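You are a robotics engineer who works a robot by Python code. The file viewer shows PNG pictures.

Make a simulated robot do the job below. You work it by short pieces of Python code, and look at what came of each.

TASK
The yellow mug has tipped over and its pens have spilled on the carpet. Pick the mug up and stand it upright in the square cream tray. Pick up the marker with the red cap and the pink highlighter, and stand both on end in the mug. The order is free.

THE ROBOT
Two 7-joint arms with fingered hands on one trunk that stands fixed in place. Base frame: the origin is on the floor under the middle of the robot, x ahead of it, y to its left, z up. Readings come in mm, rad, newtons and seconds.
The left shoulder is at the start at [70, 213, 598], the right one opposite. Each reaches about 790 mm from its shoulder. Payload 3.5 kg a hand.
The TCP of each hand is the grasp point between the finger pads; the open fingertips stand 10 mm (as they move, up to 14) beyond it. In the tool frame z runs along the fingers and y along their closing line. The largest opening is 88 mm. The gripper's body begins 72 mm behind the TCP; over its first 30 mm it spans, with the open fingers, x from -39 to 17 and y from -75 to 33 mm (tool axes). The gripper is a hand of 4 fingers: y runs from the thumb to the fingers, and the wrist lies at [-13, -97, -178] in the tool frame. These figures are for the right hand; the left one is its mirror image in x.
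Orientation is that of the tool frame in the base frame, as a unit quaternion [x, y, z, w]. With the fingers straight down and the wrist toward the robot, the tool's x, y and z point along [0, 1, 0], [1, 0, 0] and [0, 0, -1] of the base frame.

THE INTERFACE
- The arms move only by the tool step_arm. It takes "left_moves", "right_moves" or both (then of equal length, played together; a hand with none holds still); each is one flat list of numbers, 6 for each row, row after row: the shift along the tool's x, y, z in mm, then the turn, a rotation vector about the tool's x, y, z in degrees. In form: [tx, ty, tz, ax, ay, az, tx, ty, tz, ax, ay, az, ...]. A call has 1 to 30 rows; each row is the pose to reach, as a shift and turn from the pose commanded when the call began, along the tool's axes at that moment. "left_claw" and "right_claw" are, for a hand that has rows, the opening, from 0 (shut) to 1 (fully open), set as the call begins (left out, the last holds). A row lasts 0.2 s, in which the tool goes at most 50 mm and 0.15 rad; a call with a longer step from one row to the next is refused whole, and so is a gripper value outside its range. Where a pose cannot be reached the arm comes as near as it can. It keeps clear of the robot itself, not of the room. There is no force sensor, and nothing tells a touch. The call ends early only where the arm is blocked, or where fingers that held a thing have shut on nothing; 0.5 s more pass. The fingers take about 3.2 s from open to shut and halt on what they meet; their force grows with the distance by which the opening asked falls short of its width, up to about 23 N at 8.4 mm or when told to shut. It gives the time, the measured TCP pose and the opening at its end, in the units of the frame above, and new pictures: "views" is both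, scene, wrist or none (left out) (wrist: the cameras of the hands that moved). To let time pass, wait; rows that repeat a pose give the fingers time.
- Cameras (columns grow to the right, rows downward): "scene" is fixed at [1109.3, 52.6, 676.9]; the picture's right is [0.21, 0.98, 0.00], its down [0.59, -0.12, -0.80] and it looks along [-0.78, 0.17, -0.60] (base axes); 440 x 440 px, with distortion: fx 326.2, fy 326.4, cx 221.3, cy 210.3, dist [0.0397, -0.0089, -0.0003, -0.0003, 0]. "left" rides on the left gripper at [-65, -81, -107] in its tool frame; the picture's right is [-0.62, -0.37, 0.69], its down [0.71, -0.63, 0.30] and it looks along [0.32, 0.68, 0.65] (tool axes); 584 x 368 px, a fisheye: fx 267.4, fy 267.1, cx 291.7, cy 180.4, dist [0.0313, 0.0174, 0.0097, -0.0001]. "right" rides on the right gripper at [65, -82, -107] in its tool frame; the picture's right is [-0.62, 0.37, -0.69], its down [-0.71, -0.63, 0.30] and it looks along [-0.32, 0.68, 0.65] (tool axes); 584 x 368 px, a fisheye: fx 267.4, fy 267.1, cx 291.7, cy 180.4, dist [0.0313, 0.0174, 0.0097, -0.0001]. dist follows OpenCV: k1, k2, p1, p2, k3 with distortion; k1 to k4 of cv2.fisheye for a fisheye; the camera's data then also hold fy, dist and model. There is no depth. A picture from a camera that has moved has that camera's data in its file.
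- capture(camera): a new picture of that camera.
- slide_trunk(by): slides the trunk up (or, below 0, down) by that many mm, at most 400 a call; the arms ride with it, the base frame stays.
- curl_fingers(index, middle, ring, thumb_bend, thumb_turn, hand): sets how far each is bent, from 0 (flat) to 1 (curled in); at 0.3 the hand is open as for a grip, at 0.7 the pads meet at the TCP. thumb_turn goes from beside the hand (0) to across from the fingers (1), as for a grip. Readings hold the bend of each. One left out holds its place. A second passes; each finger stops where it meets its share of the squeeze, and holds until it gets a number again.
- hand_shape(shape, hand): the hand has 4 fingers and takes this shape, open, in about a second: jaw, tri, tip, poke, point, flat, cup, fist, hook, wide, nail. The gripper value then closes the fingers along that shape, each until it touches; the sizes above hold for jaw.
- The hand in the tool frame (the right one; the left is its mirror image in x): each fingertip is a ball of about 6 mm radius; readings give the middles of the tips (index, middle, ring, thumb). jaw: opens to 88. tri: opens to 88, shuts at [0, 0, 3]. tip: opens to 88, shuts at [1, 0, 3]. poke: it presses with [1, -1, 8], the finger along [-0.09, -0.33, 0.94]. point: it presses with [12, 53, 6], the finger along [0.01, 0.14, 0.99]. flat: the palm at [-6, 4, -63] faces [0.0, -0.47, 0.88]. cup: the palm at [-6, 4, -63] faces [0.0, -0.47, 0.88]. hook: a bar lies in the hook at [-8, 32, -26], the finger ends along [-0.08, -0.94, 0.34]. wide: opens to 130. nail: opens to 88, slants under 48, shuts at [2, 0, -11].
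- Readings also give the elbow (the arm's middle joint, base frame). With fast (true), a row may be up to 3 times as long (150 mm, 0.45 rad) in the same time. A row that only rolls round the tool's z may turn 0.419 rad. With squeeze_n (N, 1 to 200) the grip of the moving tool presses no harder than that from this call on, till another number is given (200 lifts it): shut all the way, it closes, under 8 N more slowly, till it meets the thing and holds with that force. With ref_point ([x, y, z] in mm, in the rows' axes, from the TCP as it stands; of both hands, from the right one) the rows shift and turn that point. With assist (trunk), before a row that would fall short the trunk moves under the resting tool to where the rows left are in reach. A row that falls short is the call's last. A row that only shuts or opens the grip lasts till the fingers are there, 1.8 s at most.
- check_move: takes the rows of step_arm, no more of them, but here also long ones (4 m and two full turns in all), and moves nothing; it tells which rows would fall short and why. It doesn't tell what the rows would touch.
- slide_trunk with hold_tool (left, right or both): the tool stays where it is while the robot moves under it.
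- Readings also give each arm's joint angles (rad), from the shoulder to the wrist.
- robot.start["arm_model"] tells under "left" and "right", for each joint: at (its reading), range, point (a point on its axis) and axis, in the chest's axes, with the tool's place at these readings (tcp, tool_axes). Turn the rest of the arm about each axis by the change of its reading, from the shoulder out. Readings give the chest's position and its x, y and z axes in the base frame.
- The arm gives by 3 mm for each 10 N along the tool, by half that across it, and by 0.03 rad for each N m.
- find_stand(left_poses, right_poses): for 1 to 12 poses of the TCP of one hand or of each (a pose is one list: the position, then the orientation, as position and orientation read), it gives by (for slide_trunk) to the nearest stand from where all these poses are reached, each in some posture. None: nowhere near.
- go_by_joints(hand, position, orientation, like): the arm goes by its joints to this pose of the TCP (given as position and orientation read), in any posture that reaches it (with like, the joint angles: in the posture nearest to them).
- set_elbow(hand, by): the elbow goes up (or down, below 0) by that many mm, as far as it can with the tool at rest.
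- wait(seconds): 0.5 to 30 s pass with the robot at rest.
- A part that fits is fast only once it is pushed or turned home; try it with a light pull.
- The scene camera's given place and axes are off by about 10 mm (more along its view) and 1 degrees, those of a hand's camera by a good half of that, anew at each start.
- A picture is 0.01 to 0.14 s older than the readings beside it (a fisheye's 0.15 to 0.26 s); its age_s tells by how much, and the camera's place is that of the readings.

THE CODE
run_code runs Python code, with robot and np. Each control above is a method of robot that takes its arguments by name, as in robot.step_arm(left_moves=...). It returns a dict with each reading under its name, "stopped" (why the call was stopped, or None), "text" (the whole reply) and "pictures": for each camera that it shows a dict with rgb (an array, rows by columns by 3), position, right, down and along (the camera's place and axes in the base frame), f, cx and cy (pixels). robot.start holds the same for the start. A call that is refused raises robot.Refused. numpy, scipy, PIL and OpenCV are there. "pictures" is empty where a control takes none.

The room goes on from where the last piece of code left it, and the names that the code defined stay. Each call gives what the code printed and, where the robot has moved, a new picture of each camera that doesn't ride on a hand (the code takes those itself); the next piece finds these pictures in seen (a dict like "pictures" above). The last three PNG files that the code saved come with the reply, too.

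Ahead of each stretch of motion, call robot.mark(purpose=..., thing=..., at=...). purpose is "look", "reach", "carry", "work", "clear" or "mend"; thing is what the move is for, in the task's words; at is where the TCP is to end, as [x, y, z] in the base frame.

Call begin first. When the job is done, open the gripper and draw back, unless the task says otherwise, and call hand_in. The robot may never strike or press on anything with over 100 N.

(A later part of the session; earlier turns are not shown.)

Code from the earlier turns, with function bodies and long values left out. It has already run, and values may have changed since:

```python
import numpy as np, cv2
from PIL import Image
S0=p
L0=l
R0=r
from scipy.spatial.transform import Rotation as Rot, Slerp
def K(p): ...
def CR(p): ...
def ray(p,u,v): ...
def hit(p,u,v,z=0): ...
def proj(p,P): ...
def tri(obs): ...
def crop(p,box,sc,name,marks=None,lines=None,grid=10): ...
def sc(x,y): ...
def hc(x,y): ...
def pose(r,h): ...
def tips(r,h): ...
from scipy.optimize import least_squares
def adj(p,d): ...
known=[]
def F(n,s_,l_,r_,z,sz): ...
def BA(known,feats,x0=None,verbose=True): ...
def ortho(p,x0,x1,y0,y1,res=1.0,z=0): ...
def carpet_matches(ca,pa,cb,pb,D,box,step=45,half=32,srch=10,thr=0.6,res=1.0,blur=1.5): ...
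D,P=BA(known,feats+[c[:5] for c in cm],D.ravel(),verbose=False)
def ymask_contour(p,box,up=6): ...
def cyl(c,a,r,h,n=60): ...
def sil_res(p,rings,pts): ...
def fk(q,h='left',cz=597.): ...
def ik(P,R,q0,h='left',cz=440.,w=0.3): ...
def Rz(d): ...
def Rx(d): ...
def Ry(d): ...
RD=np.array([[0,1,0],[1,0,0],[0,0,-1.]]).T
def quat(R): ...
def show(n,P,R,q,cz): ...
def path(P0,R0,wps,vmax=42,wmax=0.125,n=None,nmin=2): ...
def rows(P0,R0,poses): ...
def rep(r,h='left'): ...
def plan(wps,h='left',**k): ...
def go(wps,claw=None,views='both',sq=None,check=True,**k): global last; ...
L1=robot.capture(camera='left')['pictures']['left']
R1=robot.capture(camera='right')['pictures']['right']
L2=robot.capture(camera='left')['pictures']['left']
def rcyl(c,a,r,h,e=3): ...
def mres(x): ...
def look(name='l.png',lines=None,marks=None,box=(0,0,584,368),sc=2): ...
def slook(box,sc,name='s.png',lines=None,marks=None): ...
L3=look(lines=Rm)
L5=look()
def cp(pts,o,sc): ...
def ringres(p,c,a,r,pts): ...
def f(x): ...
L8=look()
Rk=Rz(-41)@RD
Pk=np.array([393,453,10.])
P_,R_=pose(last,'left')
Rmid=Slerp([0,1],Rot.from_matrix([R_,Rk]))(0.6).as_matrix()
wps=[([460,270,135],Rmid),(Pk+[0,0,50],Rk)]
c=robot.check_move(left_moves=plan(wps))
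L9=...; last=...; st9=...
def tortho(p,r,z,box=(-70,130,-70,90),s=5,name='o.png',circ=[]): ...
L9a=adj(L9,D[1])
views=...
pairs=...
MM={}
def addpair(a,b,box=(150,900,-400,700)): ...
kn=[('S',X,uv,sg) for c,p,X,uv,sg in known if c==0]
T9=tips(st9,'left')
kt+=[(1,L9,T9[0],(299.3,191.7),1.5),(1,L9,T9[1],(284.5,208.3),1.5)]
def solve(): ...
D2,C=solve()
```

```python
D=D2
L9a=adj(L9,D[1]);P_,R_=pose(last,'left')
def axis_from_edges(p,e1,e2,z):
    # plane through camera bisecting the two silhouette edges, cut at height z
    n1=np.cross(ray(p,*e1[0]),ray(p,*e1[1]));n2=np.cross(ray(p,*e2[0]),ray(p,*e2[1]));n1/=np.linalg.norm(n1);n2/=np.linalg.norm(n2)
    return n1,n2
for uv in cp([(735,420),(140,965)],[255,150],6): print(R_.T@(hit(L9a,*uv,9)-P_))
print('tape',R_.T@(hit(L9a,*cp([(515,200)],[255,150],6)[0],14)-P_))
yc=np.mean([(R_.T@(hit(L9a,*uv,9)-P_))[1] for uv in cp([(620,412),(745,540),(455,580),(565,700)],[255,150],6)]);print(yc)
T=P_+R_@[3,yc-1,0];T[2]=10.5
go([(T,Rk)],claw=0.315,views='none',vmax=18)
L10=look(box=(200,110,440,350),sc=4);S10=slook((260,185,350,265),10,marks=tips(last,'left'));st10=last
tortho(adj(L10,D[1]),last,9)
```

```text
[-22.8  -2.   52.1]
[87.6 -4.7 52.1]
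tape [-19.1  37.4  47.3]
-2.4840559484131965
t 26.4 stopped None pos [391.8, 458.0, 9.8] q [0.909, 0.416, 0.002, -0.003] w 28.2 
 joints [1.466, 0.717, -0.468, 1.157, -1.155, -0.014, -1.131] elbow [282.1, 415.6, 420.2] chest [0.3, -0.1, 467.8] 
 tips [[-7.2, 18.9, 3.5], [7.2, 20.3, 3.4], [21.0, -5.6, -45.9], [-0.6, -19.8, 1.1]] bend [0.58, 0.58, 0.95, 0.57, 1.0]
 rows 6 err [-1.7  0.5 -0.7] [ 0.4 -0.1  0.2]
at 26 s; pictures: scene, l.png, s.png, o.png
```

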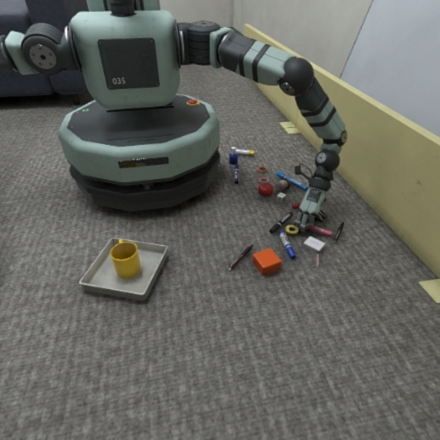

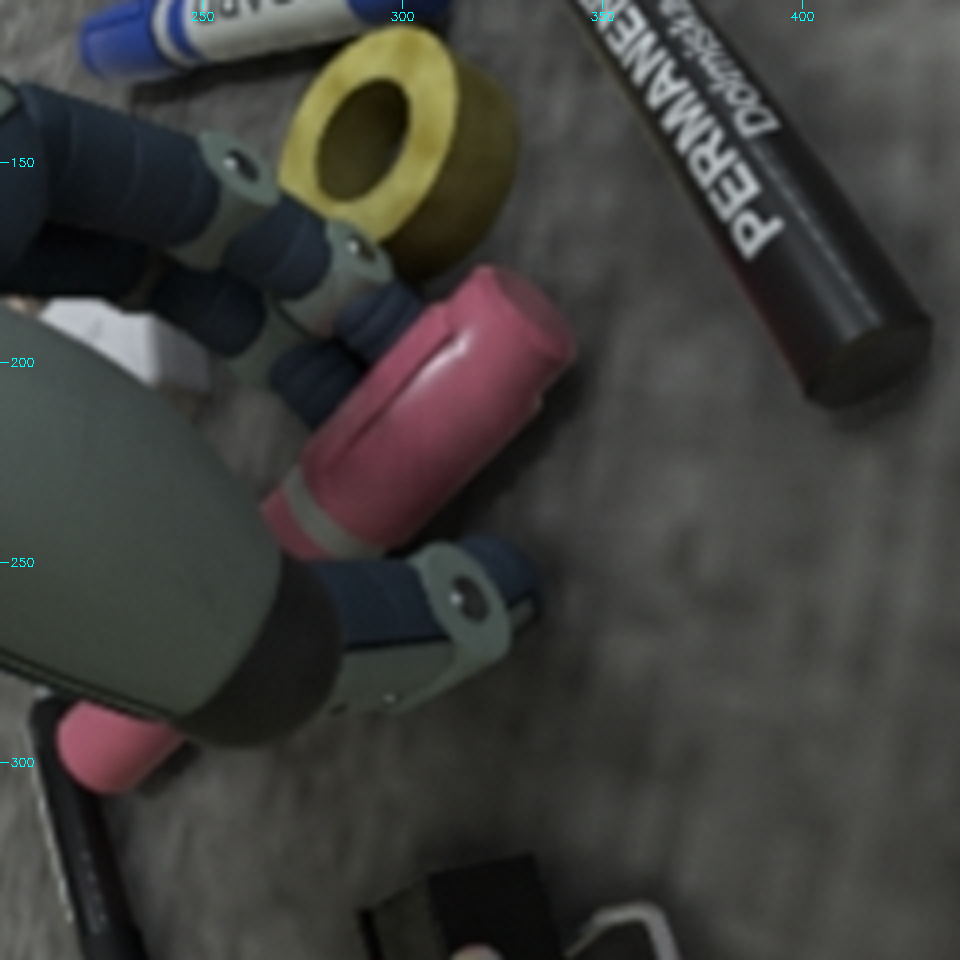

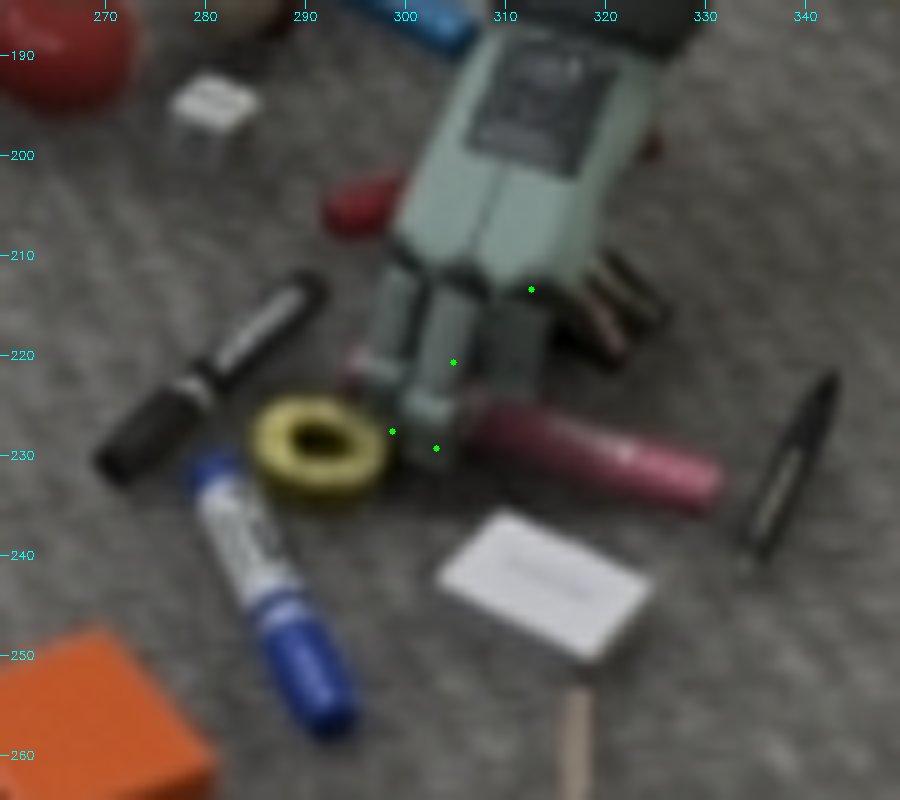

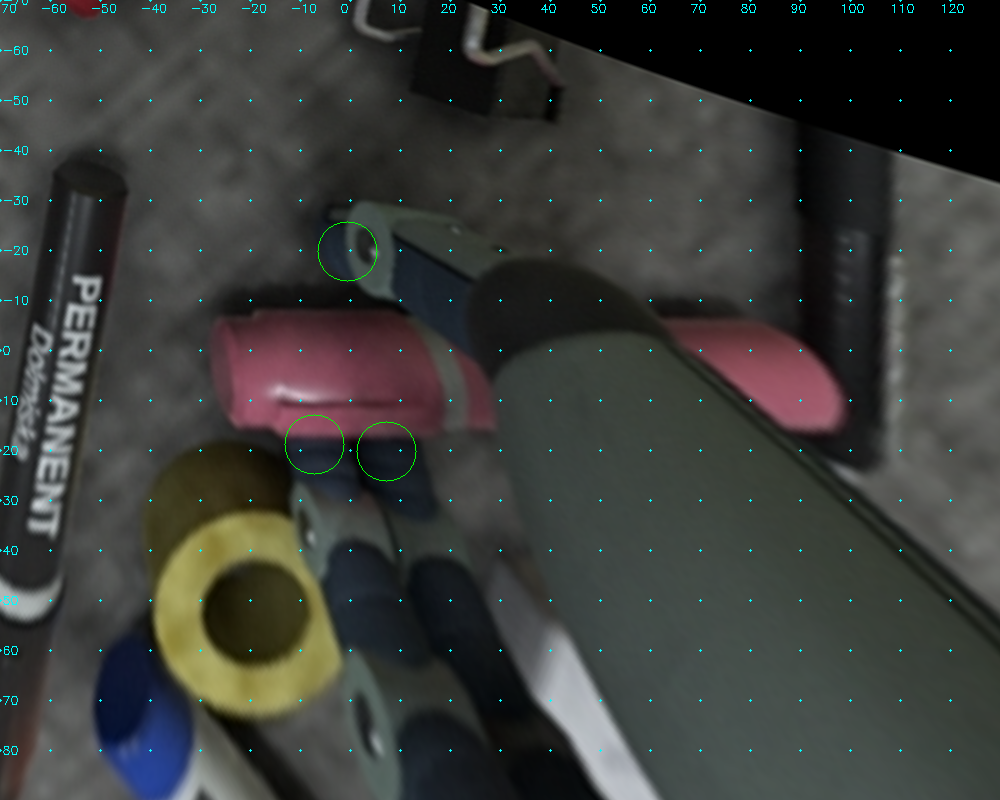

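```python
last=robot.step_arm(left_moves=[0.]*6,left_claw=0.0,squeeze_n=12);rep(last)
L11=look('l0.png',box=(200,110,440,350),sc=4)
if 10<last['left_width']<22:
    robot.mark(purpose='carry',thing='pink highlighter',at=[471,-68,104])
    P_,R_=pose(last,'left')
    go([(P_+[0,0,70],R_)],views='none',vmax=24)
    L12=look(box=(200,110,440,350),sc=4);S12=slook((260,170,360,265),10,marks=tips(last,'left'));st12=last
```

```text
t 28.0 stopped None pos [391.9, 457.9, 9.8] q [0.909, 0.416, 0.002, -0.003] w 12.0 
 joints [1.466, 0.717, -0.468, 1.157, -1.155, -0.014, -1.131] elbow [282.1, 415.6, 420.2] chest [0.3, -0.1, 467.8] 
 tips [[-6.2, 7.0, 0.9], [7.6, 5.4, -0.5], [21.2, -5.9, -49.8], [-1.0, -2.5, -1.5]] bend [0.71, 0.71, 0.98, 0.8, 1.0]
t 29.7 stopped None pos [392.0, 459.9, 80.5] q [0.909, 0.416, 0.002, -0.002] w 0.1 
 joints [1.77, 0.689, -0.653, 1.407, -1.169, -0.089, -1.208] elbow [287.1, 413.3, 491.2] chest [0.3, -0.1, 467.9] 
 tips [[-7.5, 1.7, 2.5], [9.6, -1.7, 1.5], [21.2, -5.9, -49.8], [-0.1, 2.0, 0.5]] bend [0.7, 0.73, 0.98, 0.7, 1.0]
 rows 6 err [0.1 2.  0.7] [-0.1 -0.  -0. ]
at 30 s; pictures: scene, l0.png, l.png, s.png
```

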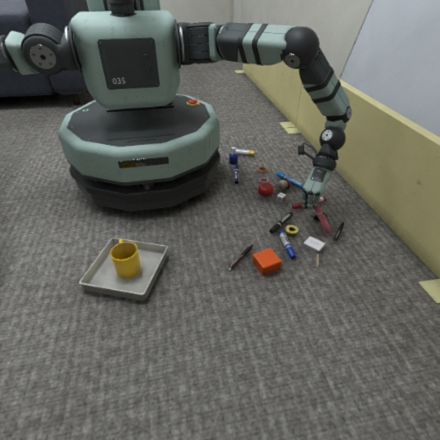

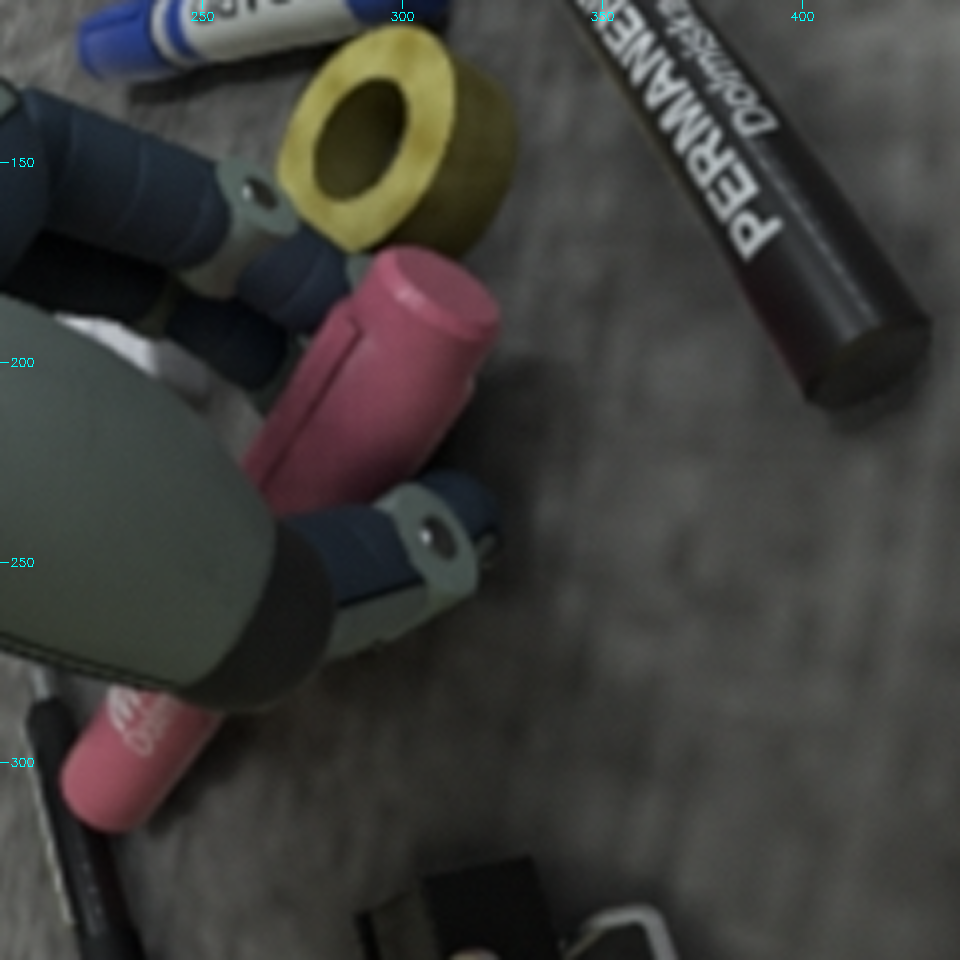

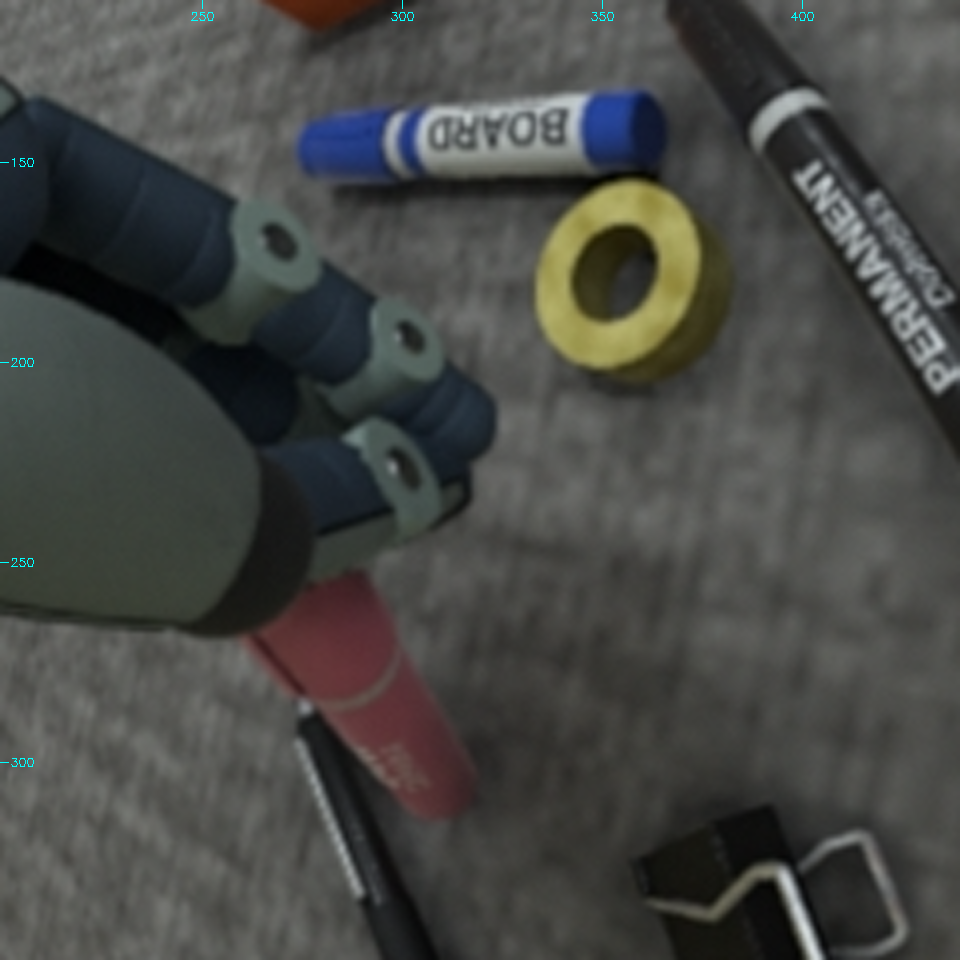

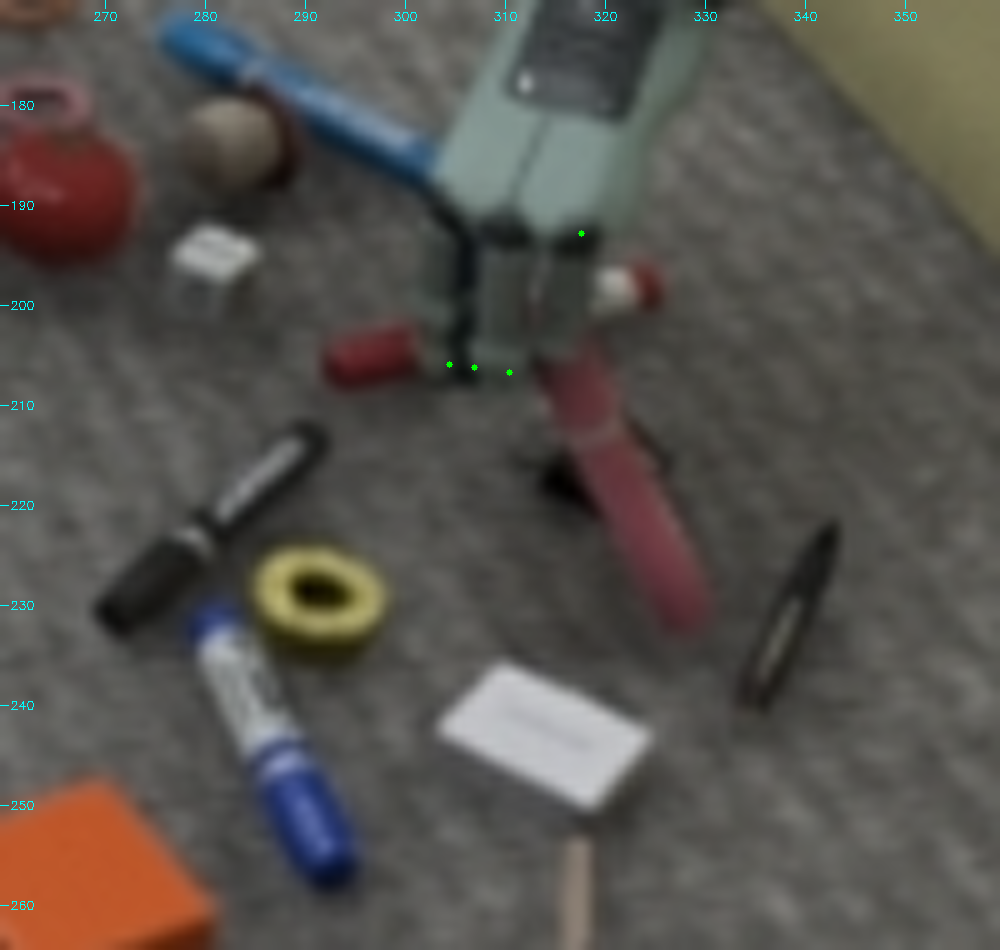

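```python
L13=look(marks=tips(last,'left'));S13=slook((280,170,360,250),12,marks=tips(last,'left'))
L13a=adj(L13,D[1]);S13a=adj(S13,D[0]);P_,R_=pose(last,'left')
for n,a,b in [('base',(440,785),(682,612)),('ring',(345,670),(592,432))]:
    X,e=tri([(L13a,*cp([a],[200,110],4)[0]),(S13a,*cp([b],[260,170],10)[0])]);print(n,X,e,R_.T@(X-P_))
X=hit(L13a,*cp([(440,785)],[200,110],4)[0],6);print(X,R_.T@(X-P_))
P10,R10=pose(st10,'left')
crop(adj(L11,D[1]),(200,110,440,350),4,'l0.png',marks=P10+np.array([[-6.2, 7.0, 0.9], [7.6, 5.4, -0.5], [-1.0, -2.5, -1.5]])@R10.T,grid=50)
print(L11['age_s'])
```

```text
base [433.4 521.    7.1] [np.float64(0.8188439463852231), np.float64(0.8188439463853695)] [72.9 -8.4 73.8]
ring [411.3 491.8  64.2] [np.float64(1.1427014273788692), np.float64(1.1427014273789338)] [36.7 -6.2 16.5]
[434.8 522.2   6. ] [74.7 -8.2 74.9]
0.201
at 30 s; pictures: l.png, s.png, l0.png
```

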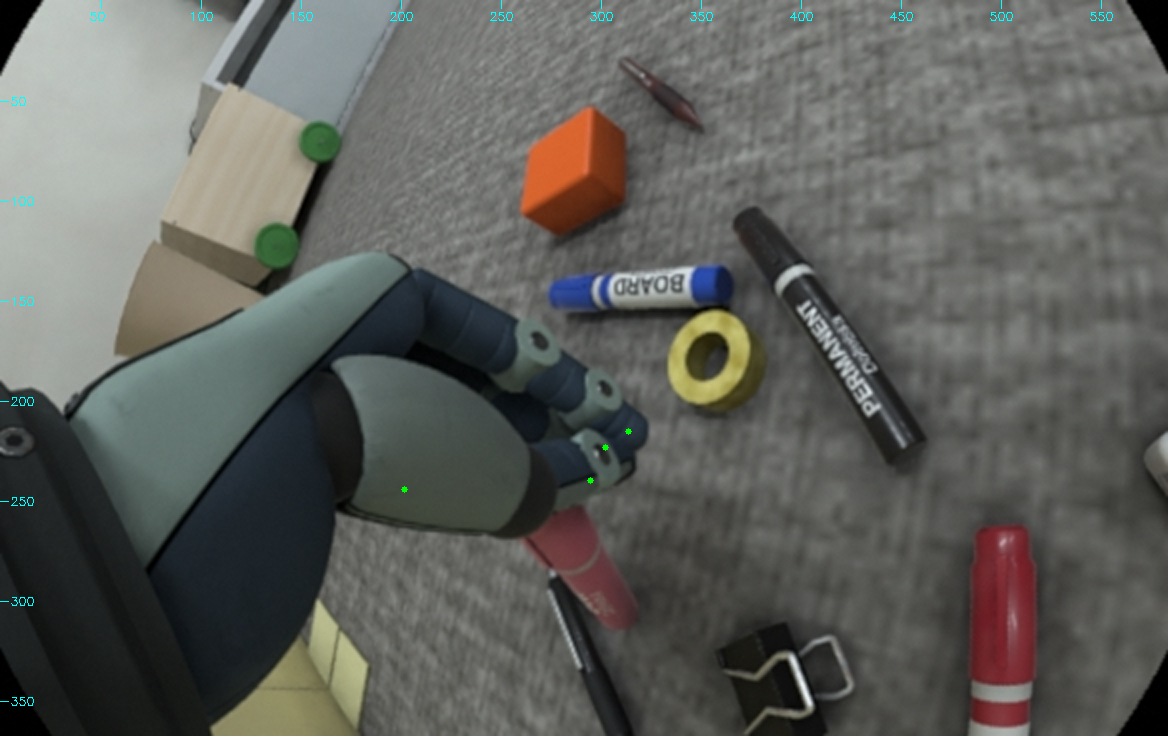

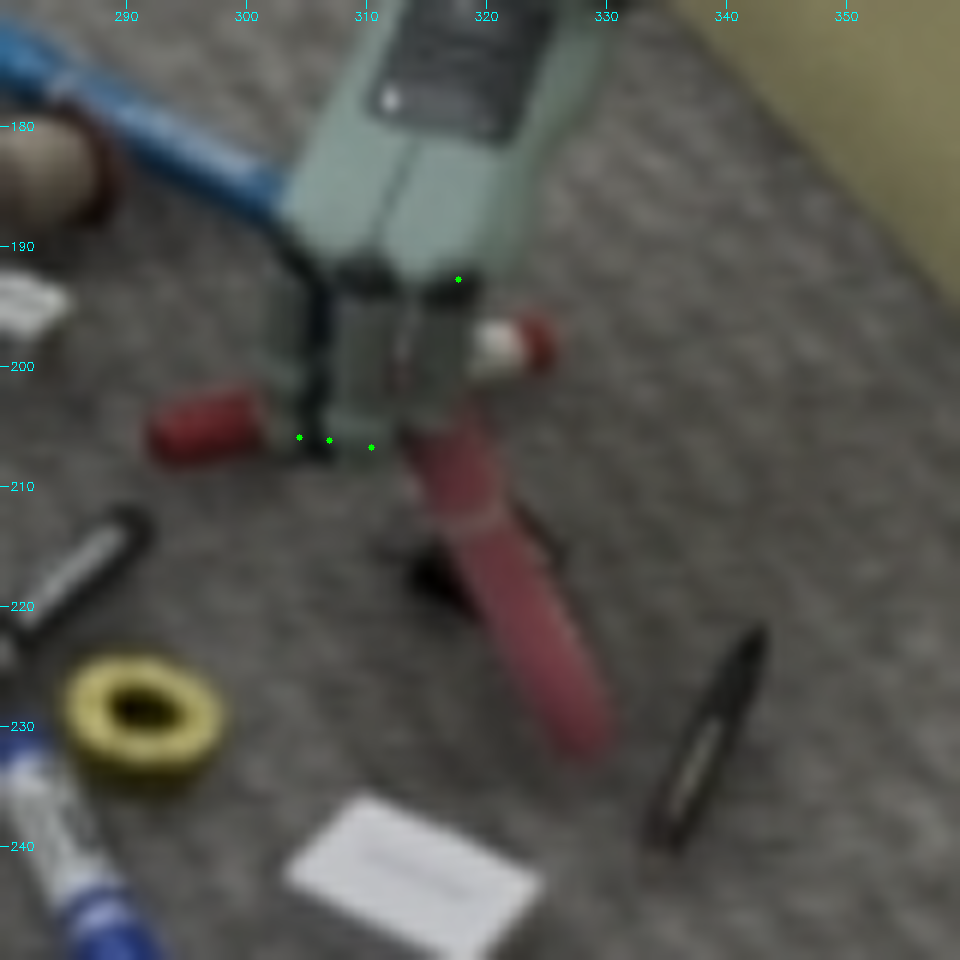

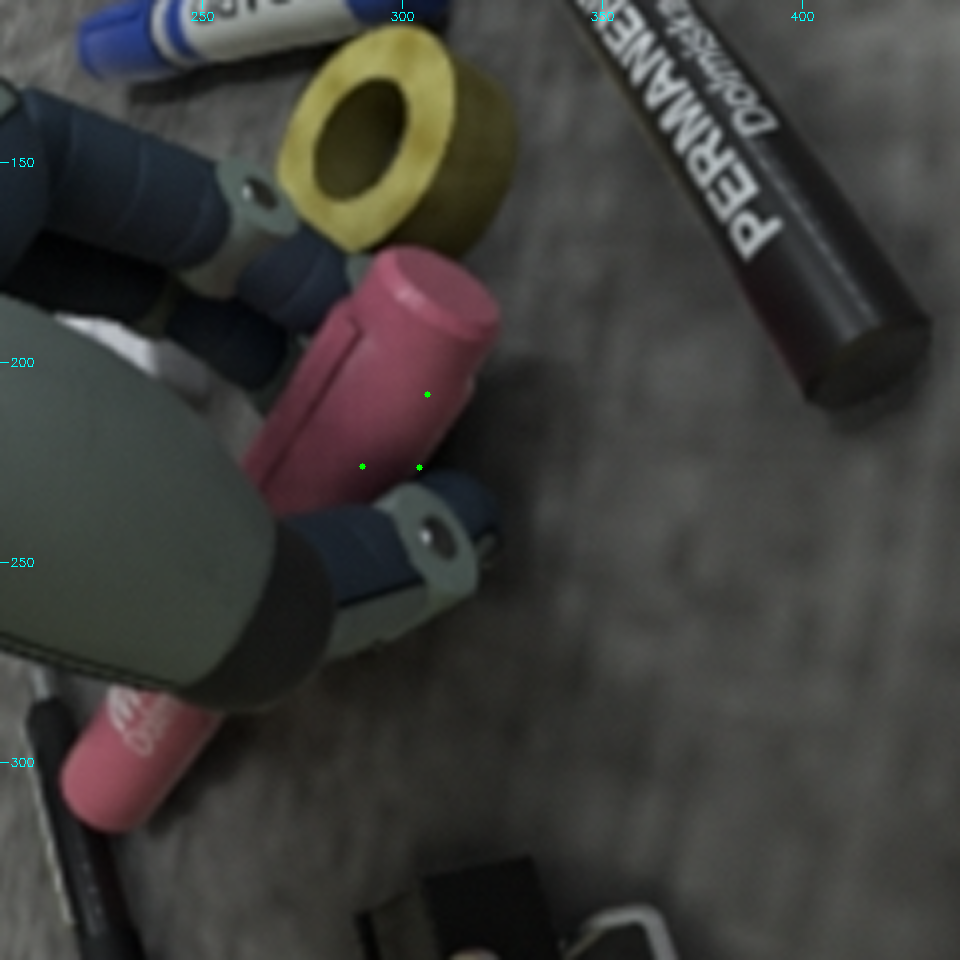

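```python
P_,R_=pose(last,'left')
T=P_+Rk@[-12,-6,0];T[2]=13.5
robot.mark(purpose='mend',thing='pink highlighter',at=T.tolist())
go([(P_+Rk@[-9,-3,25],Rk),(T,Rk)],views='none',vmax=10)
L14=look(box=(200,110,440,350),sc=4);S14=slook((260,185,350,265),10,marks=tips(last,'left'));st14=last
```

```text
t 31.1 stopped stopped in row 6 (left hand): the held thing left the tool; the commanded pose is now the measured one pos [380.7, 452.9, 42.5] q [0.911, 0.412, -0.001, 0.001] w 0.1 
 joints [1.634, 0.724, -0.55, 1.333, -1.154, -0.061, -1.227] elbow [281.5, 421.8, 456.1] chest [0.3, -0.1, 468.0] 
 tips [[-8.7, 3.9, 4.4], [8.0, -0.2, 1.7], [21.1, -5.3, -52.1], [-1.3, 0.2, 0.6]] bend [0.69, 0.72, 0.99, 0.72, 1.0]
 rows 10 err [ 1.1 -1.9 29. ] [-0.2  0.1 -0.3]
at 31 s; pictures: scene, l.png, s.png
```

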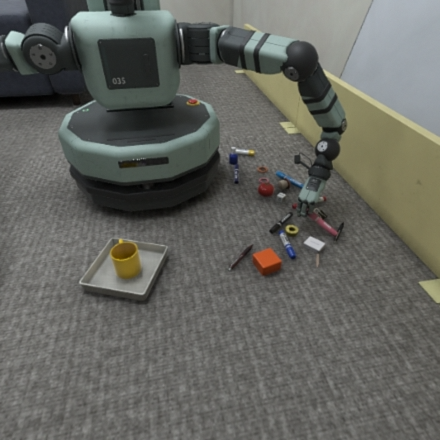

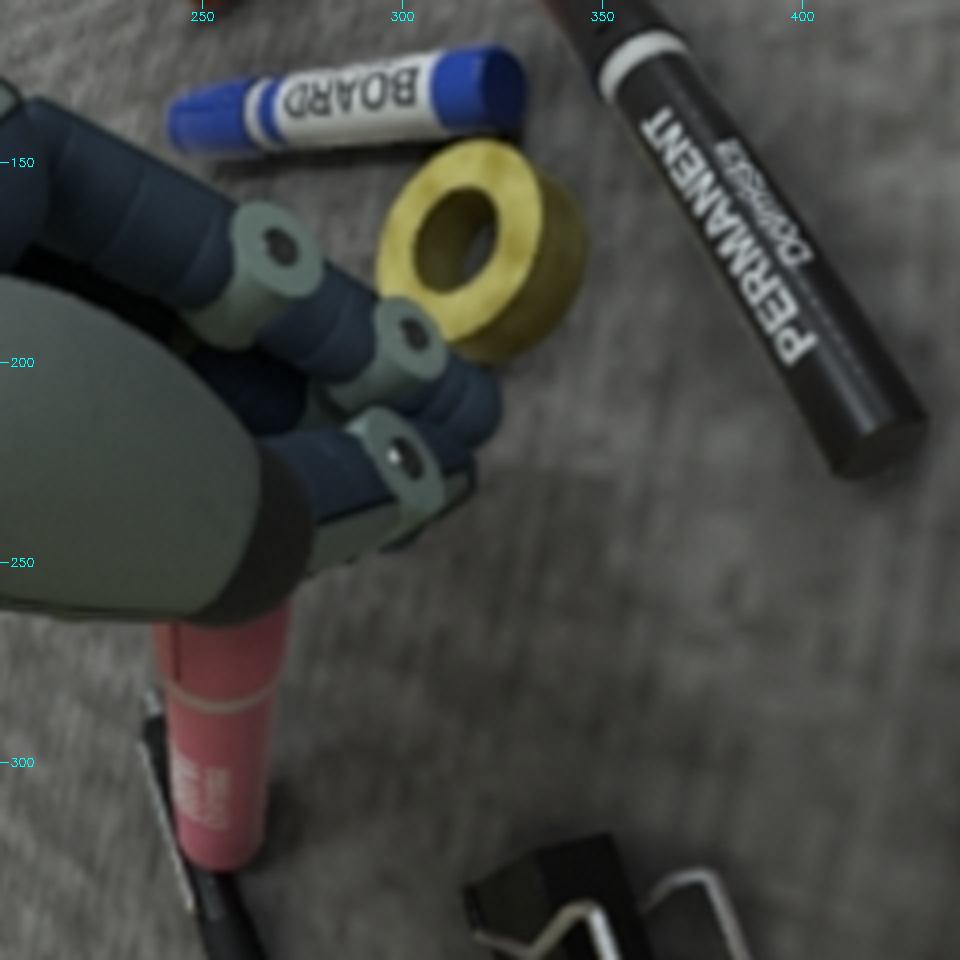

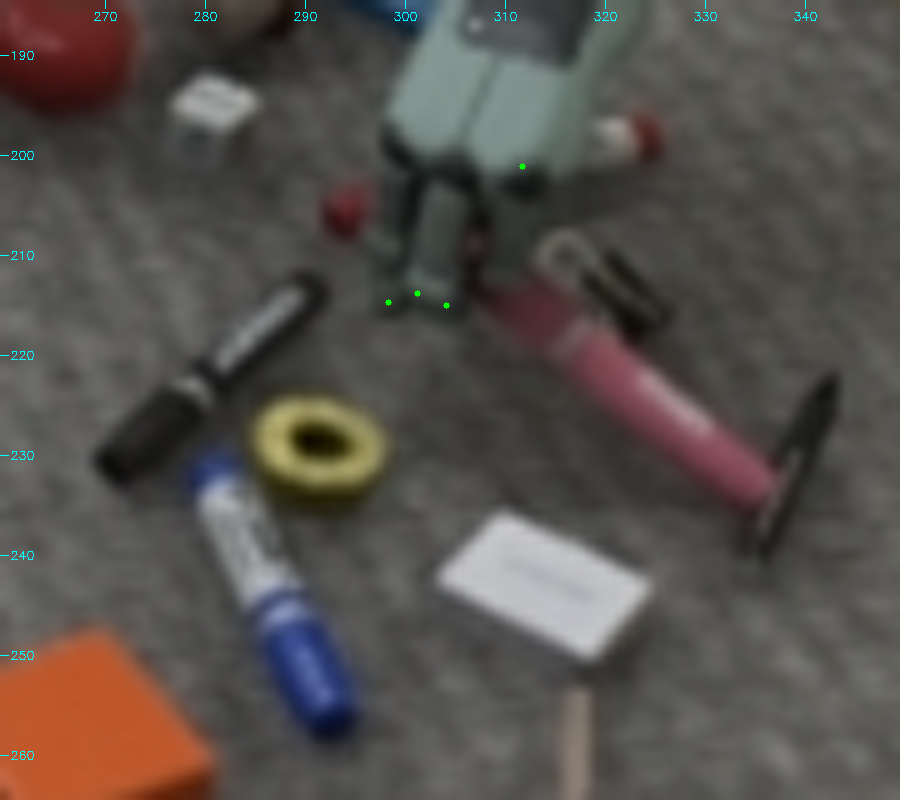

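```python
L14a=adj(L14,D[1]);S14a=adj(S14,D[0]);P_,R_=pose(last,'left')
for n,a,b in [('base',(220,840),(765,495)),('ring',(222,690),(572,342))]:
    X,e=tri([(L14a,*cp([a],[200,110],4)[0]),(S14a,*cp([b],[260,185],10)[0])]);print(n,X,e,R_.T@(X-P_))
L15=look(marks=tips(last,'left'));tortho(adj(L15,D[1]),last,5)
```

```text
base [448.7 539.3   2.8] [np.float64(0.9922126565061279), np.float64(0.9922126565060986)] [109.9  -6.   39.4]
ring [409.3 492.9  40.7] [np.float64(3.2962959920938464), np.float64(3.296295992093985)] [48.9 -4.9  1.6]
at 31 s; pictures: l.png, o.png
```

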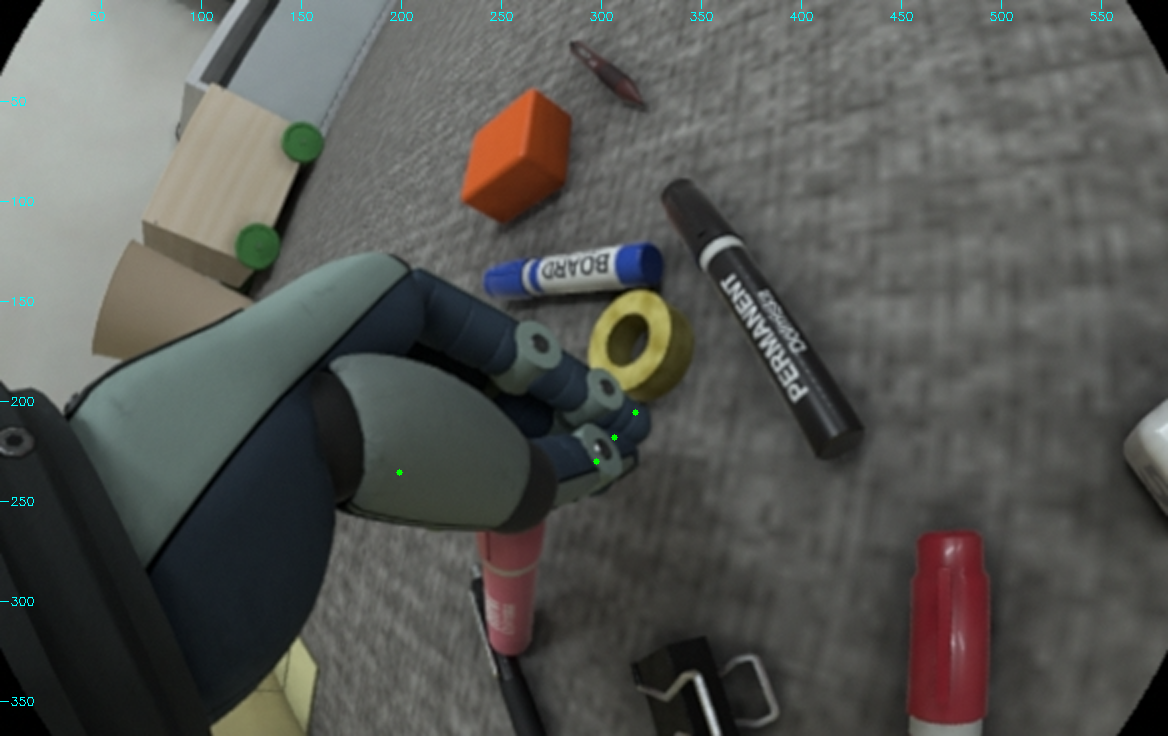

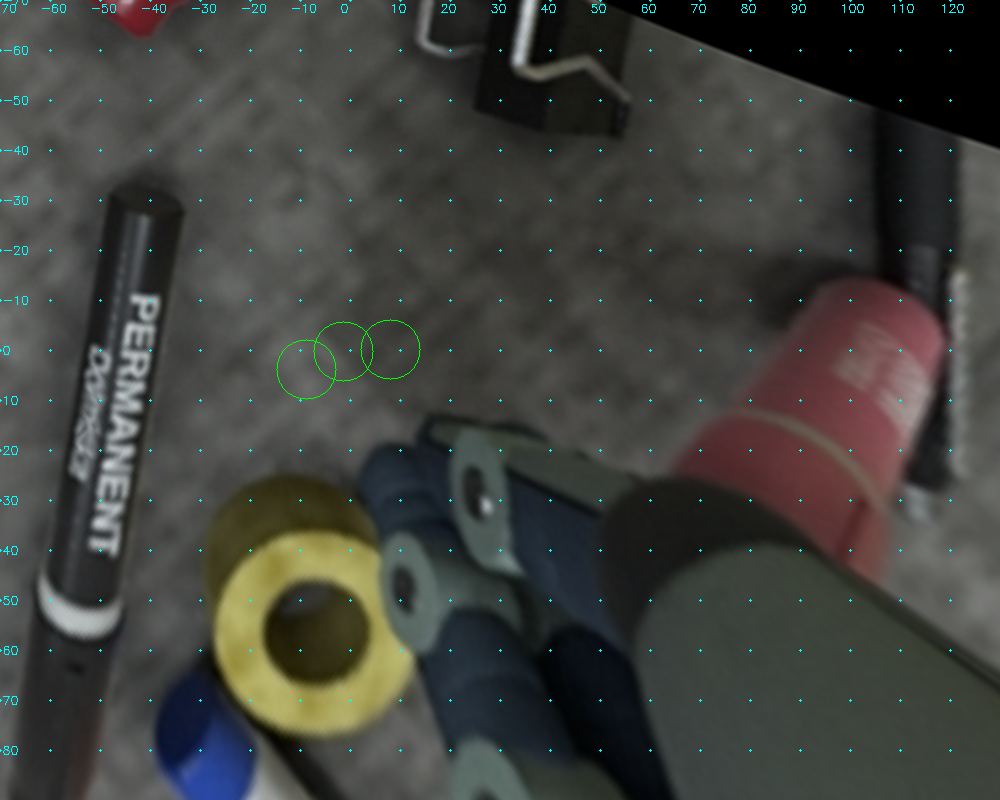

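```python
P_,R_=pose(last,'left')
T=P_+Rk@[-11,-1,0];T[2]=13.
robot.mark(purpose='mend',thing='pink highlighter',at=T.tolist())
go([(P_+Rk@[-7,-.5,15],Rk),(T,Rk)],views='none',vmax=9)
L16=look('l0.png',box=(200,110,440,350),sc=4)
if last['left_position'][2]<20:
    last=robot.step_arm(left_moves=[0.]*6,left_claw=0.34);rep(last)
L17=look(box=(200,110,440,350),sc=4);S17=slook((260,185,350,265),10,marks=tips(last,'left'));st17=last
```

```text
t 32.7 stopped None pos [373.4, 446.2, 13.5] q [0.911, 0.412, -0.001, 0.001] w 0.1 
 joints [1.522, 0.733, -0.466, 1.29, -1.136, -0.023, -1.244] elbow [276.0, 418.0, 433.3] chest [0.3, -0.1, 467.9] 
 tips [[-8.7, 1.7, 3.2], [8.5, -1.5, 2.4], [20.9, -4.3, -48.3], [-1.2, 0.3, 2.5]] bend [0.69, 0.72, 0.96, 0.7, 1.0]
 rows 6 err [0.7 0.9 0.5] [-0.2  0.1 -0.3]
t 34.8 stopped None pos [373.3, 446.4, 14.0] q [0.911, 0.412, -0.001, 0.001] w 30.1 
 joints [1.525, 0.733, -0.468, 1.292, -1.136, -0.023, -1.244] elbow [276.0, 418.0, 433.3] chest [0.3, -0.1, 467.9] 
 tips [[-6.6, 20.9, 3.2], [7.0, 20.6, 3.3], [21.4, -5.5, -46.0], [-0.4, -21.7, 3.5]] bend [0.57, 0.57, 0.95, 0.56, 1.0]
at 35 s; pictures: scene, l0.png, l.png, s.png
```

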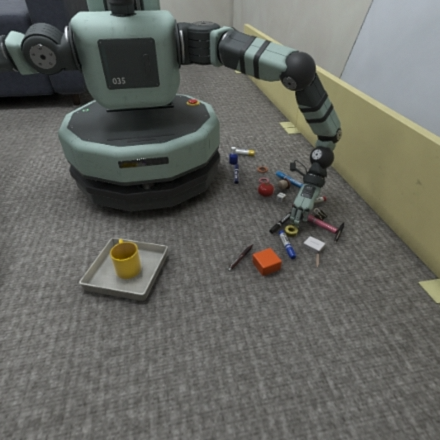

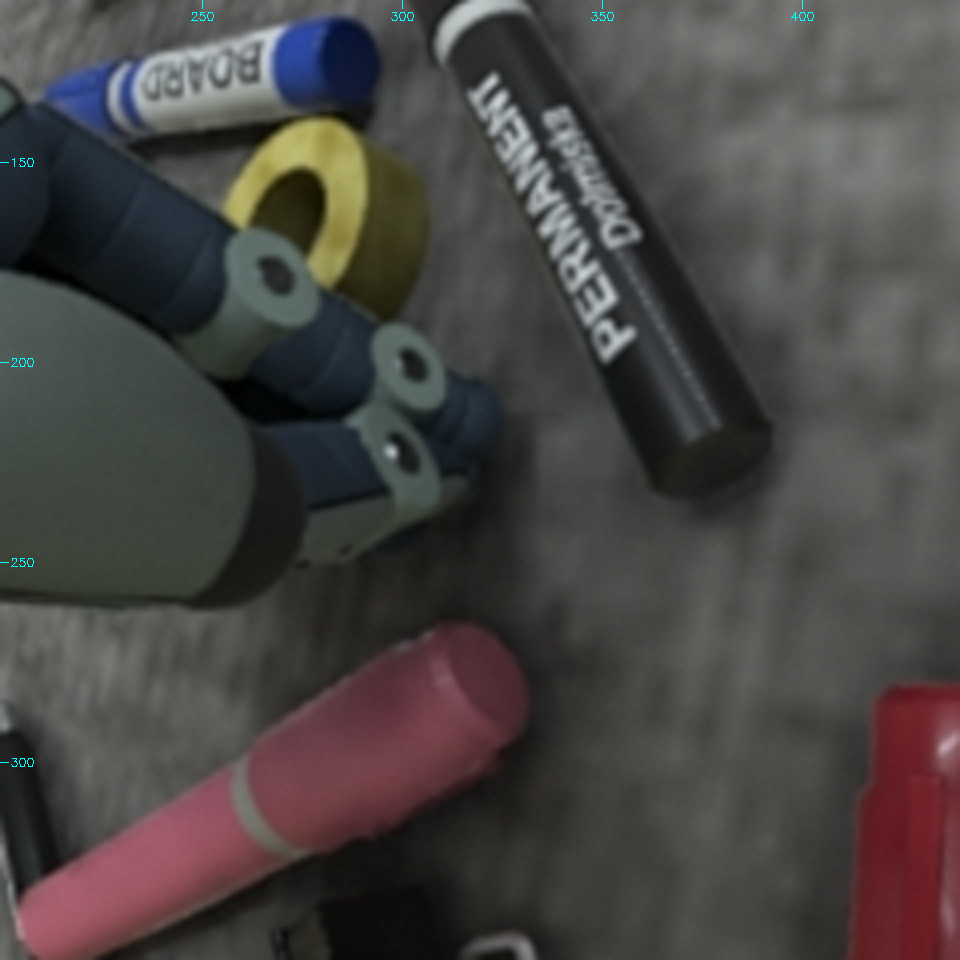

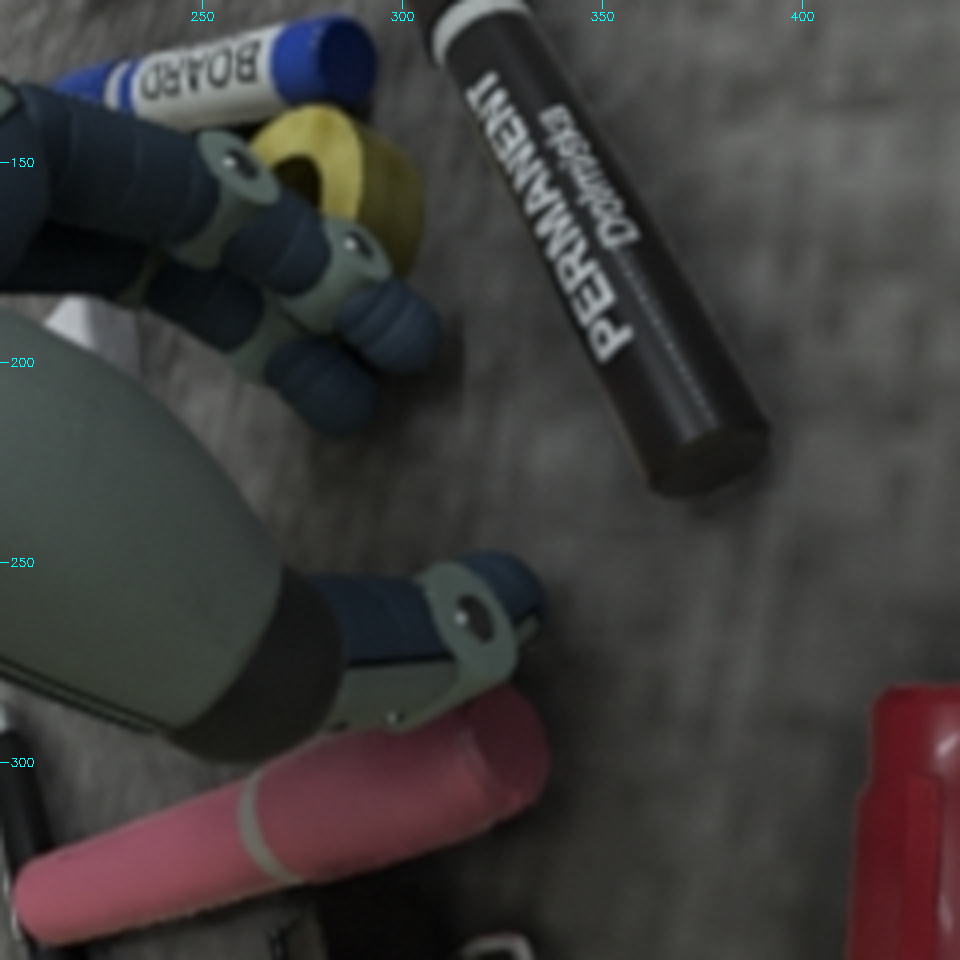

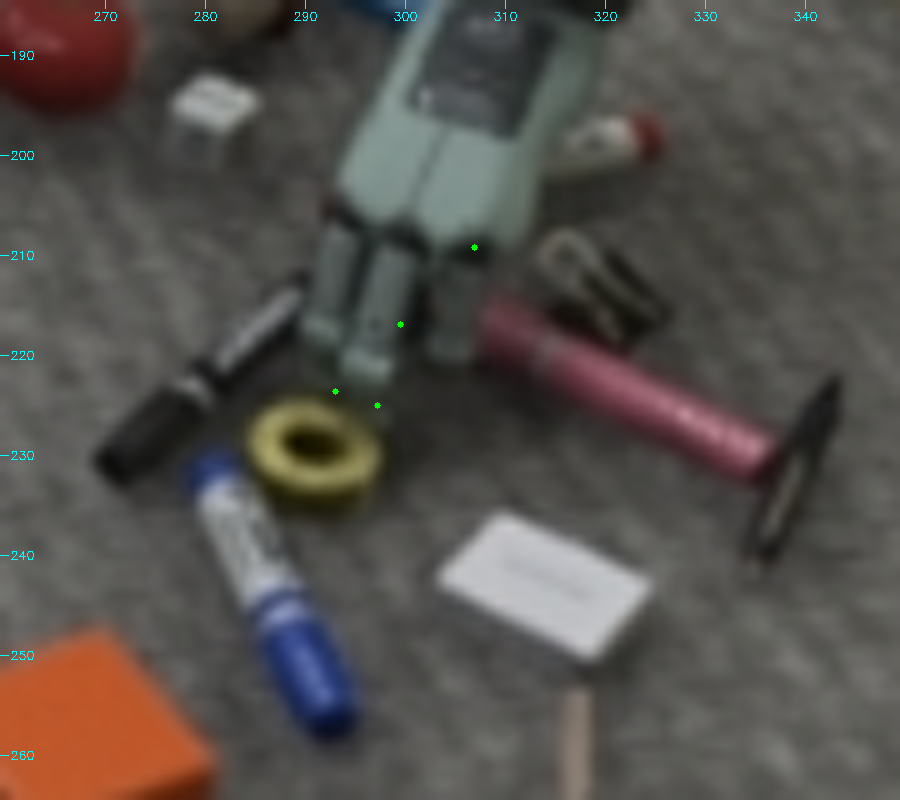

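```python
L18=look();L18a=adj(L18,D[1])
tortho(L18a,last,9,box=(-70,150,-110,80))
```

```text
at 35 s; pictures: l.png, o.png
```

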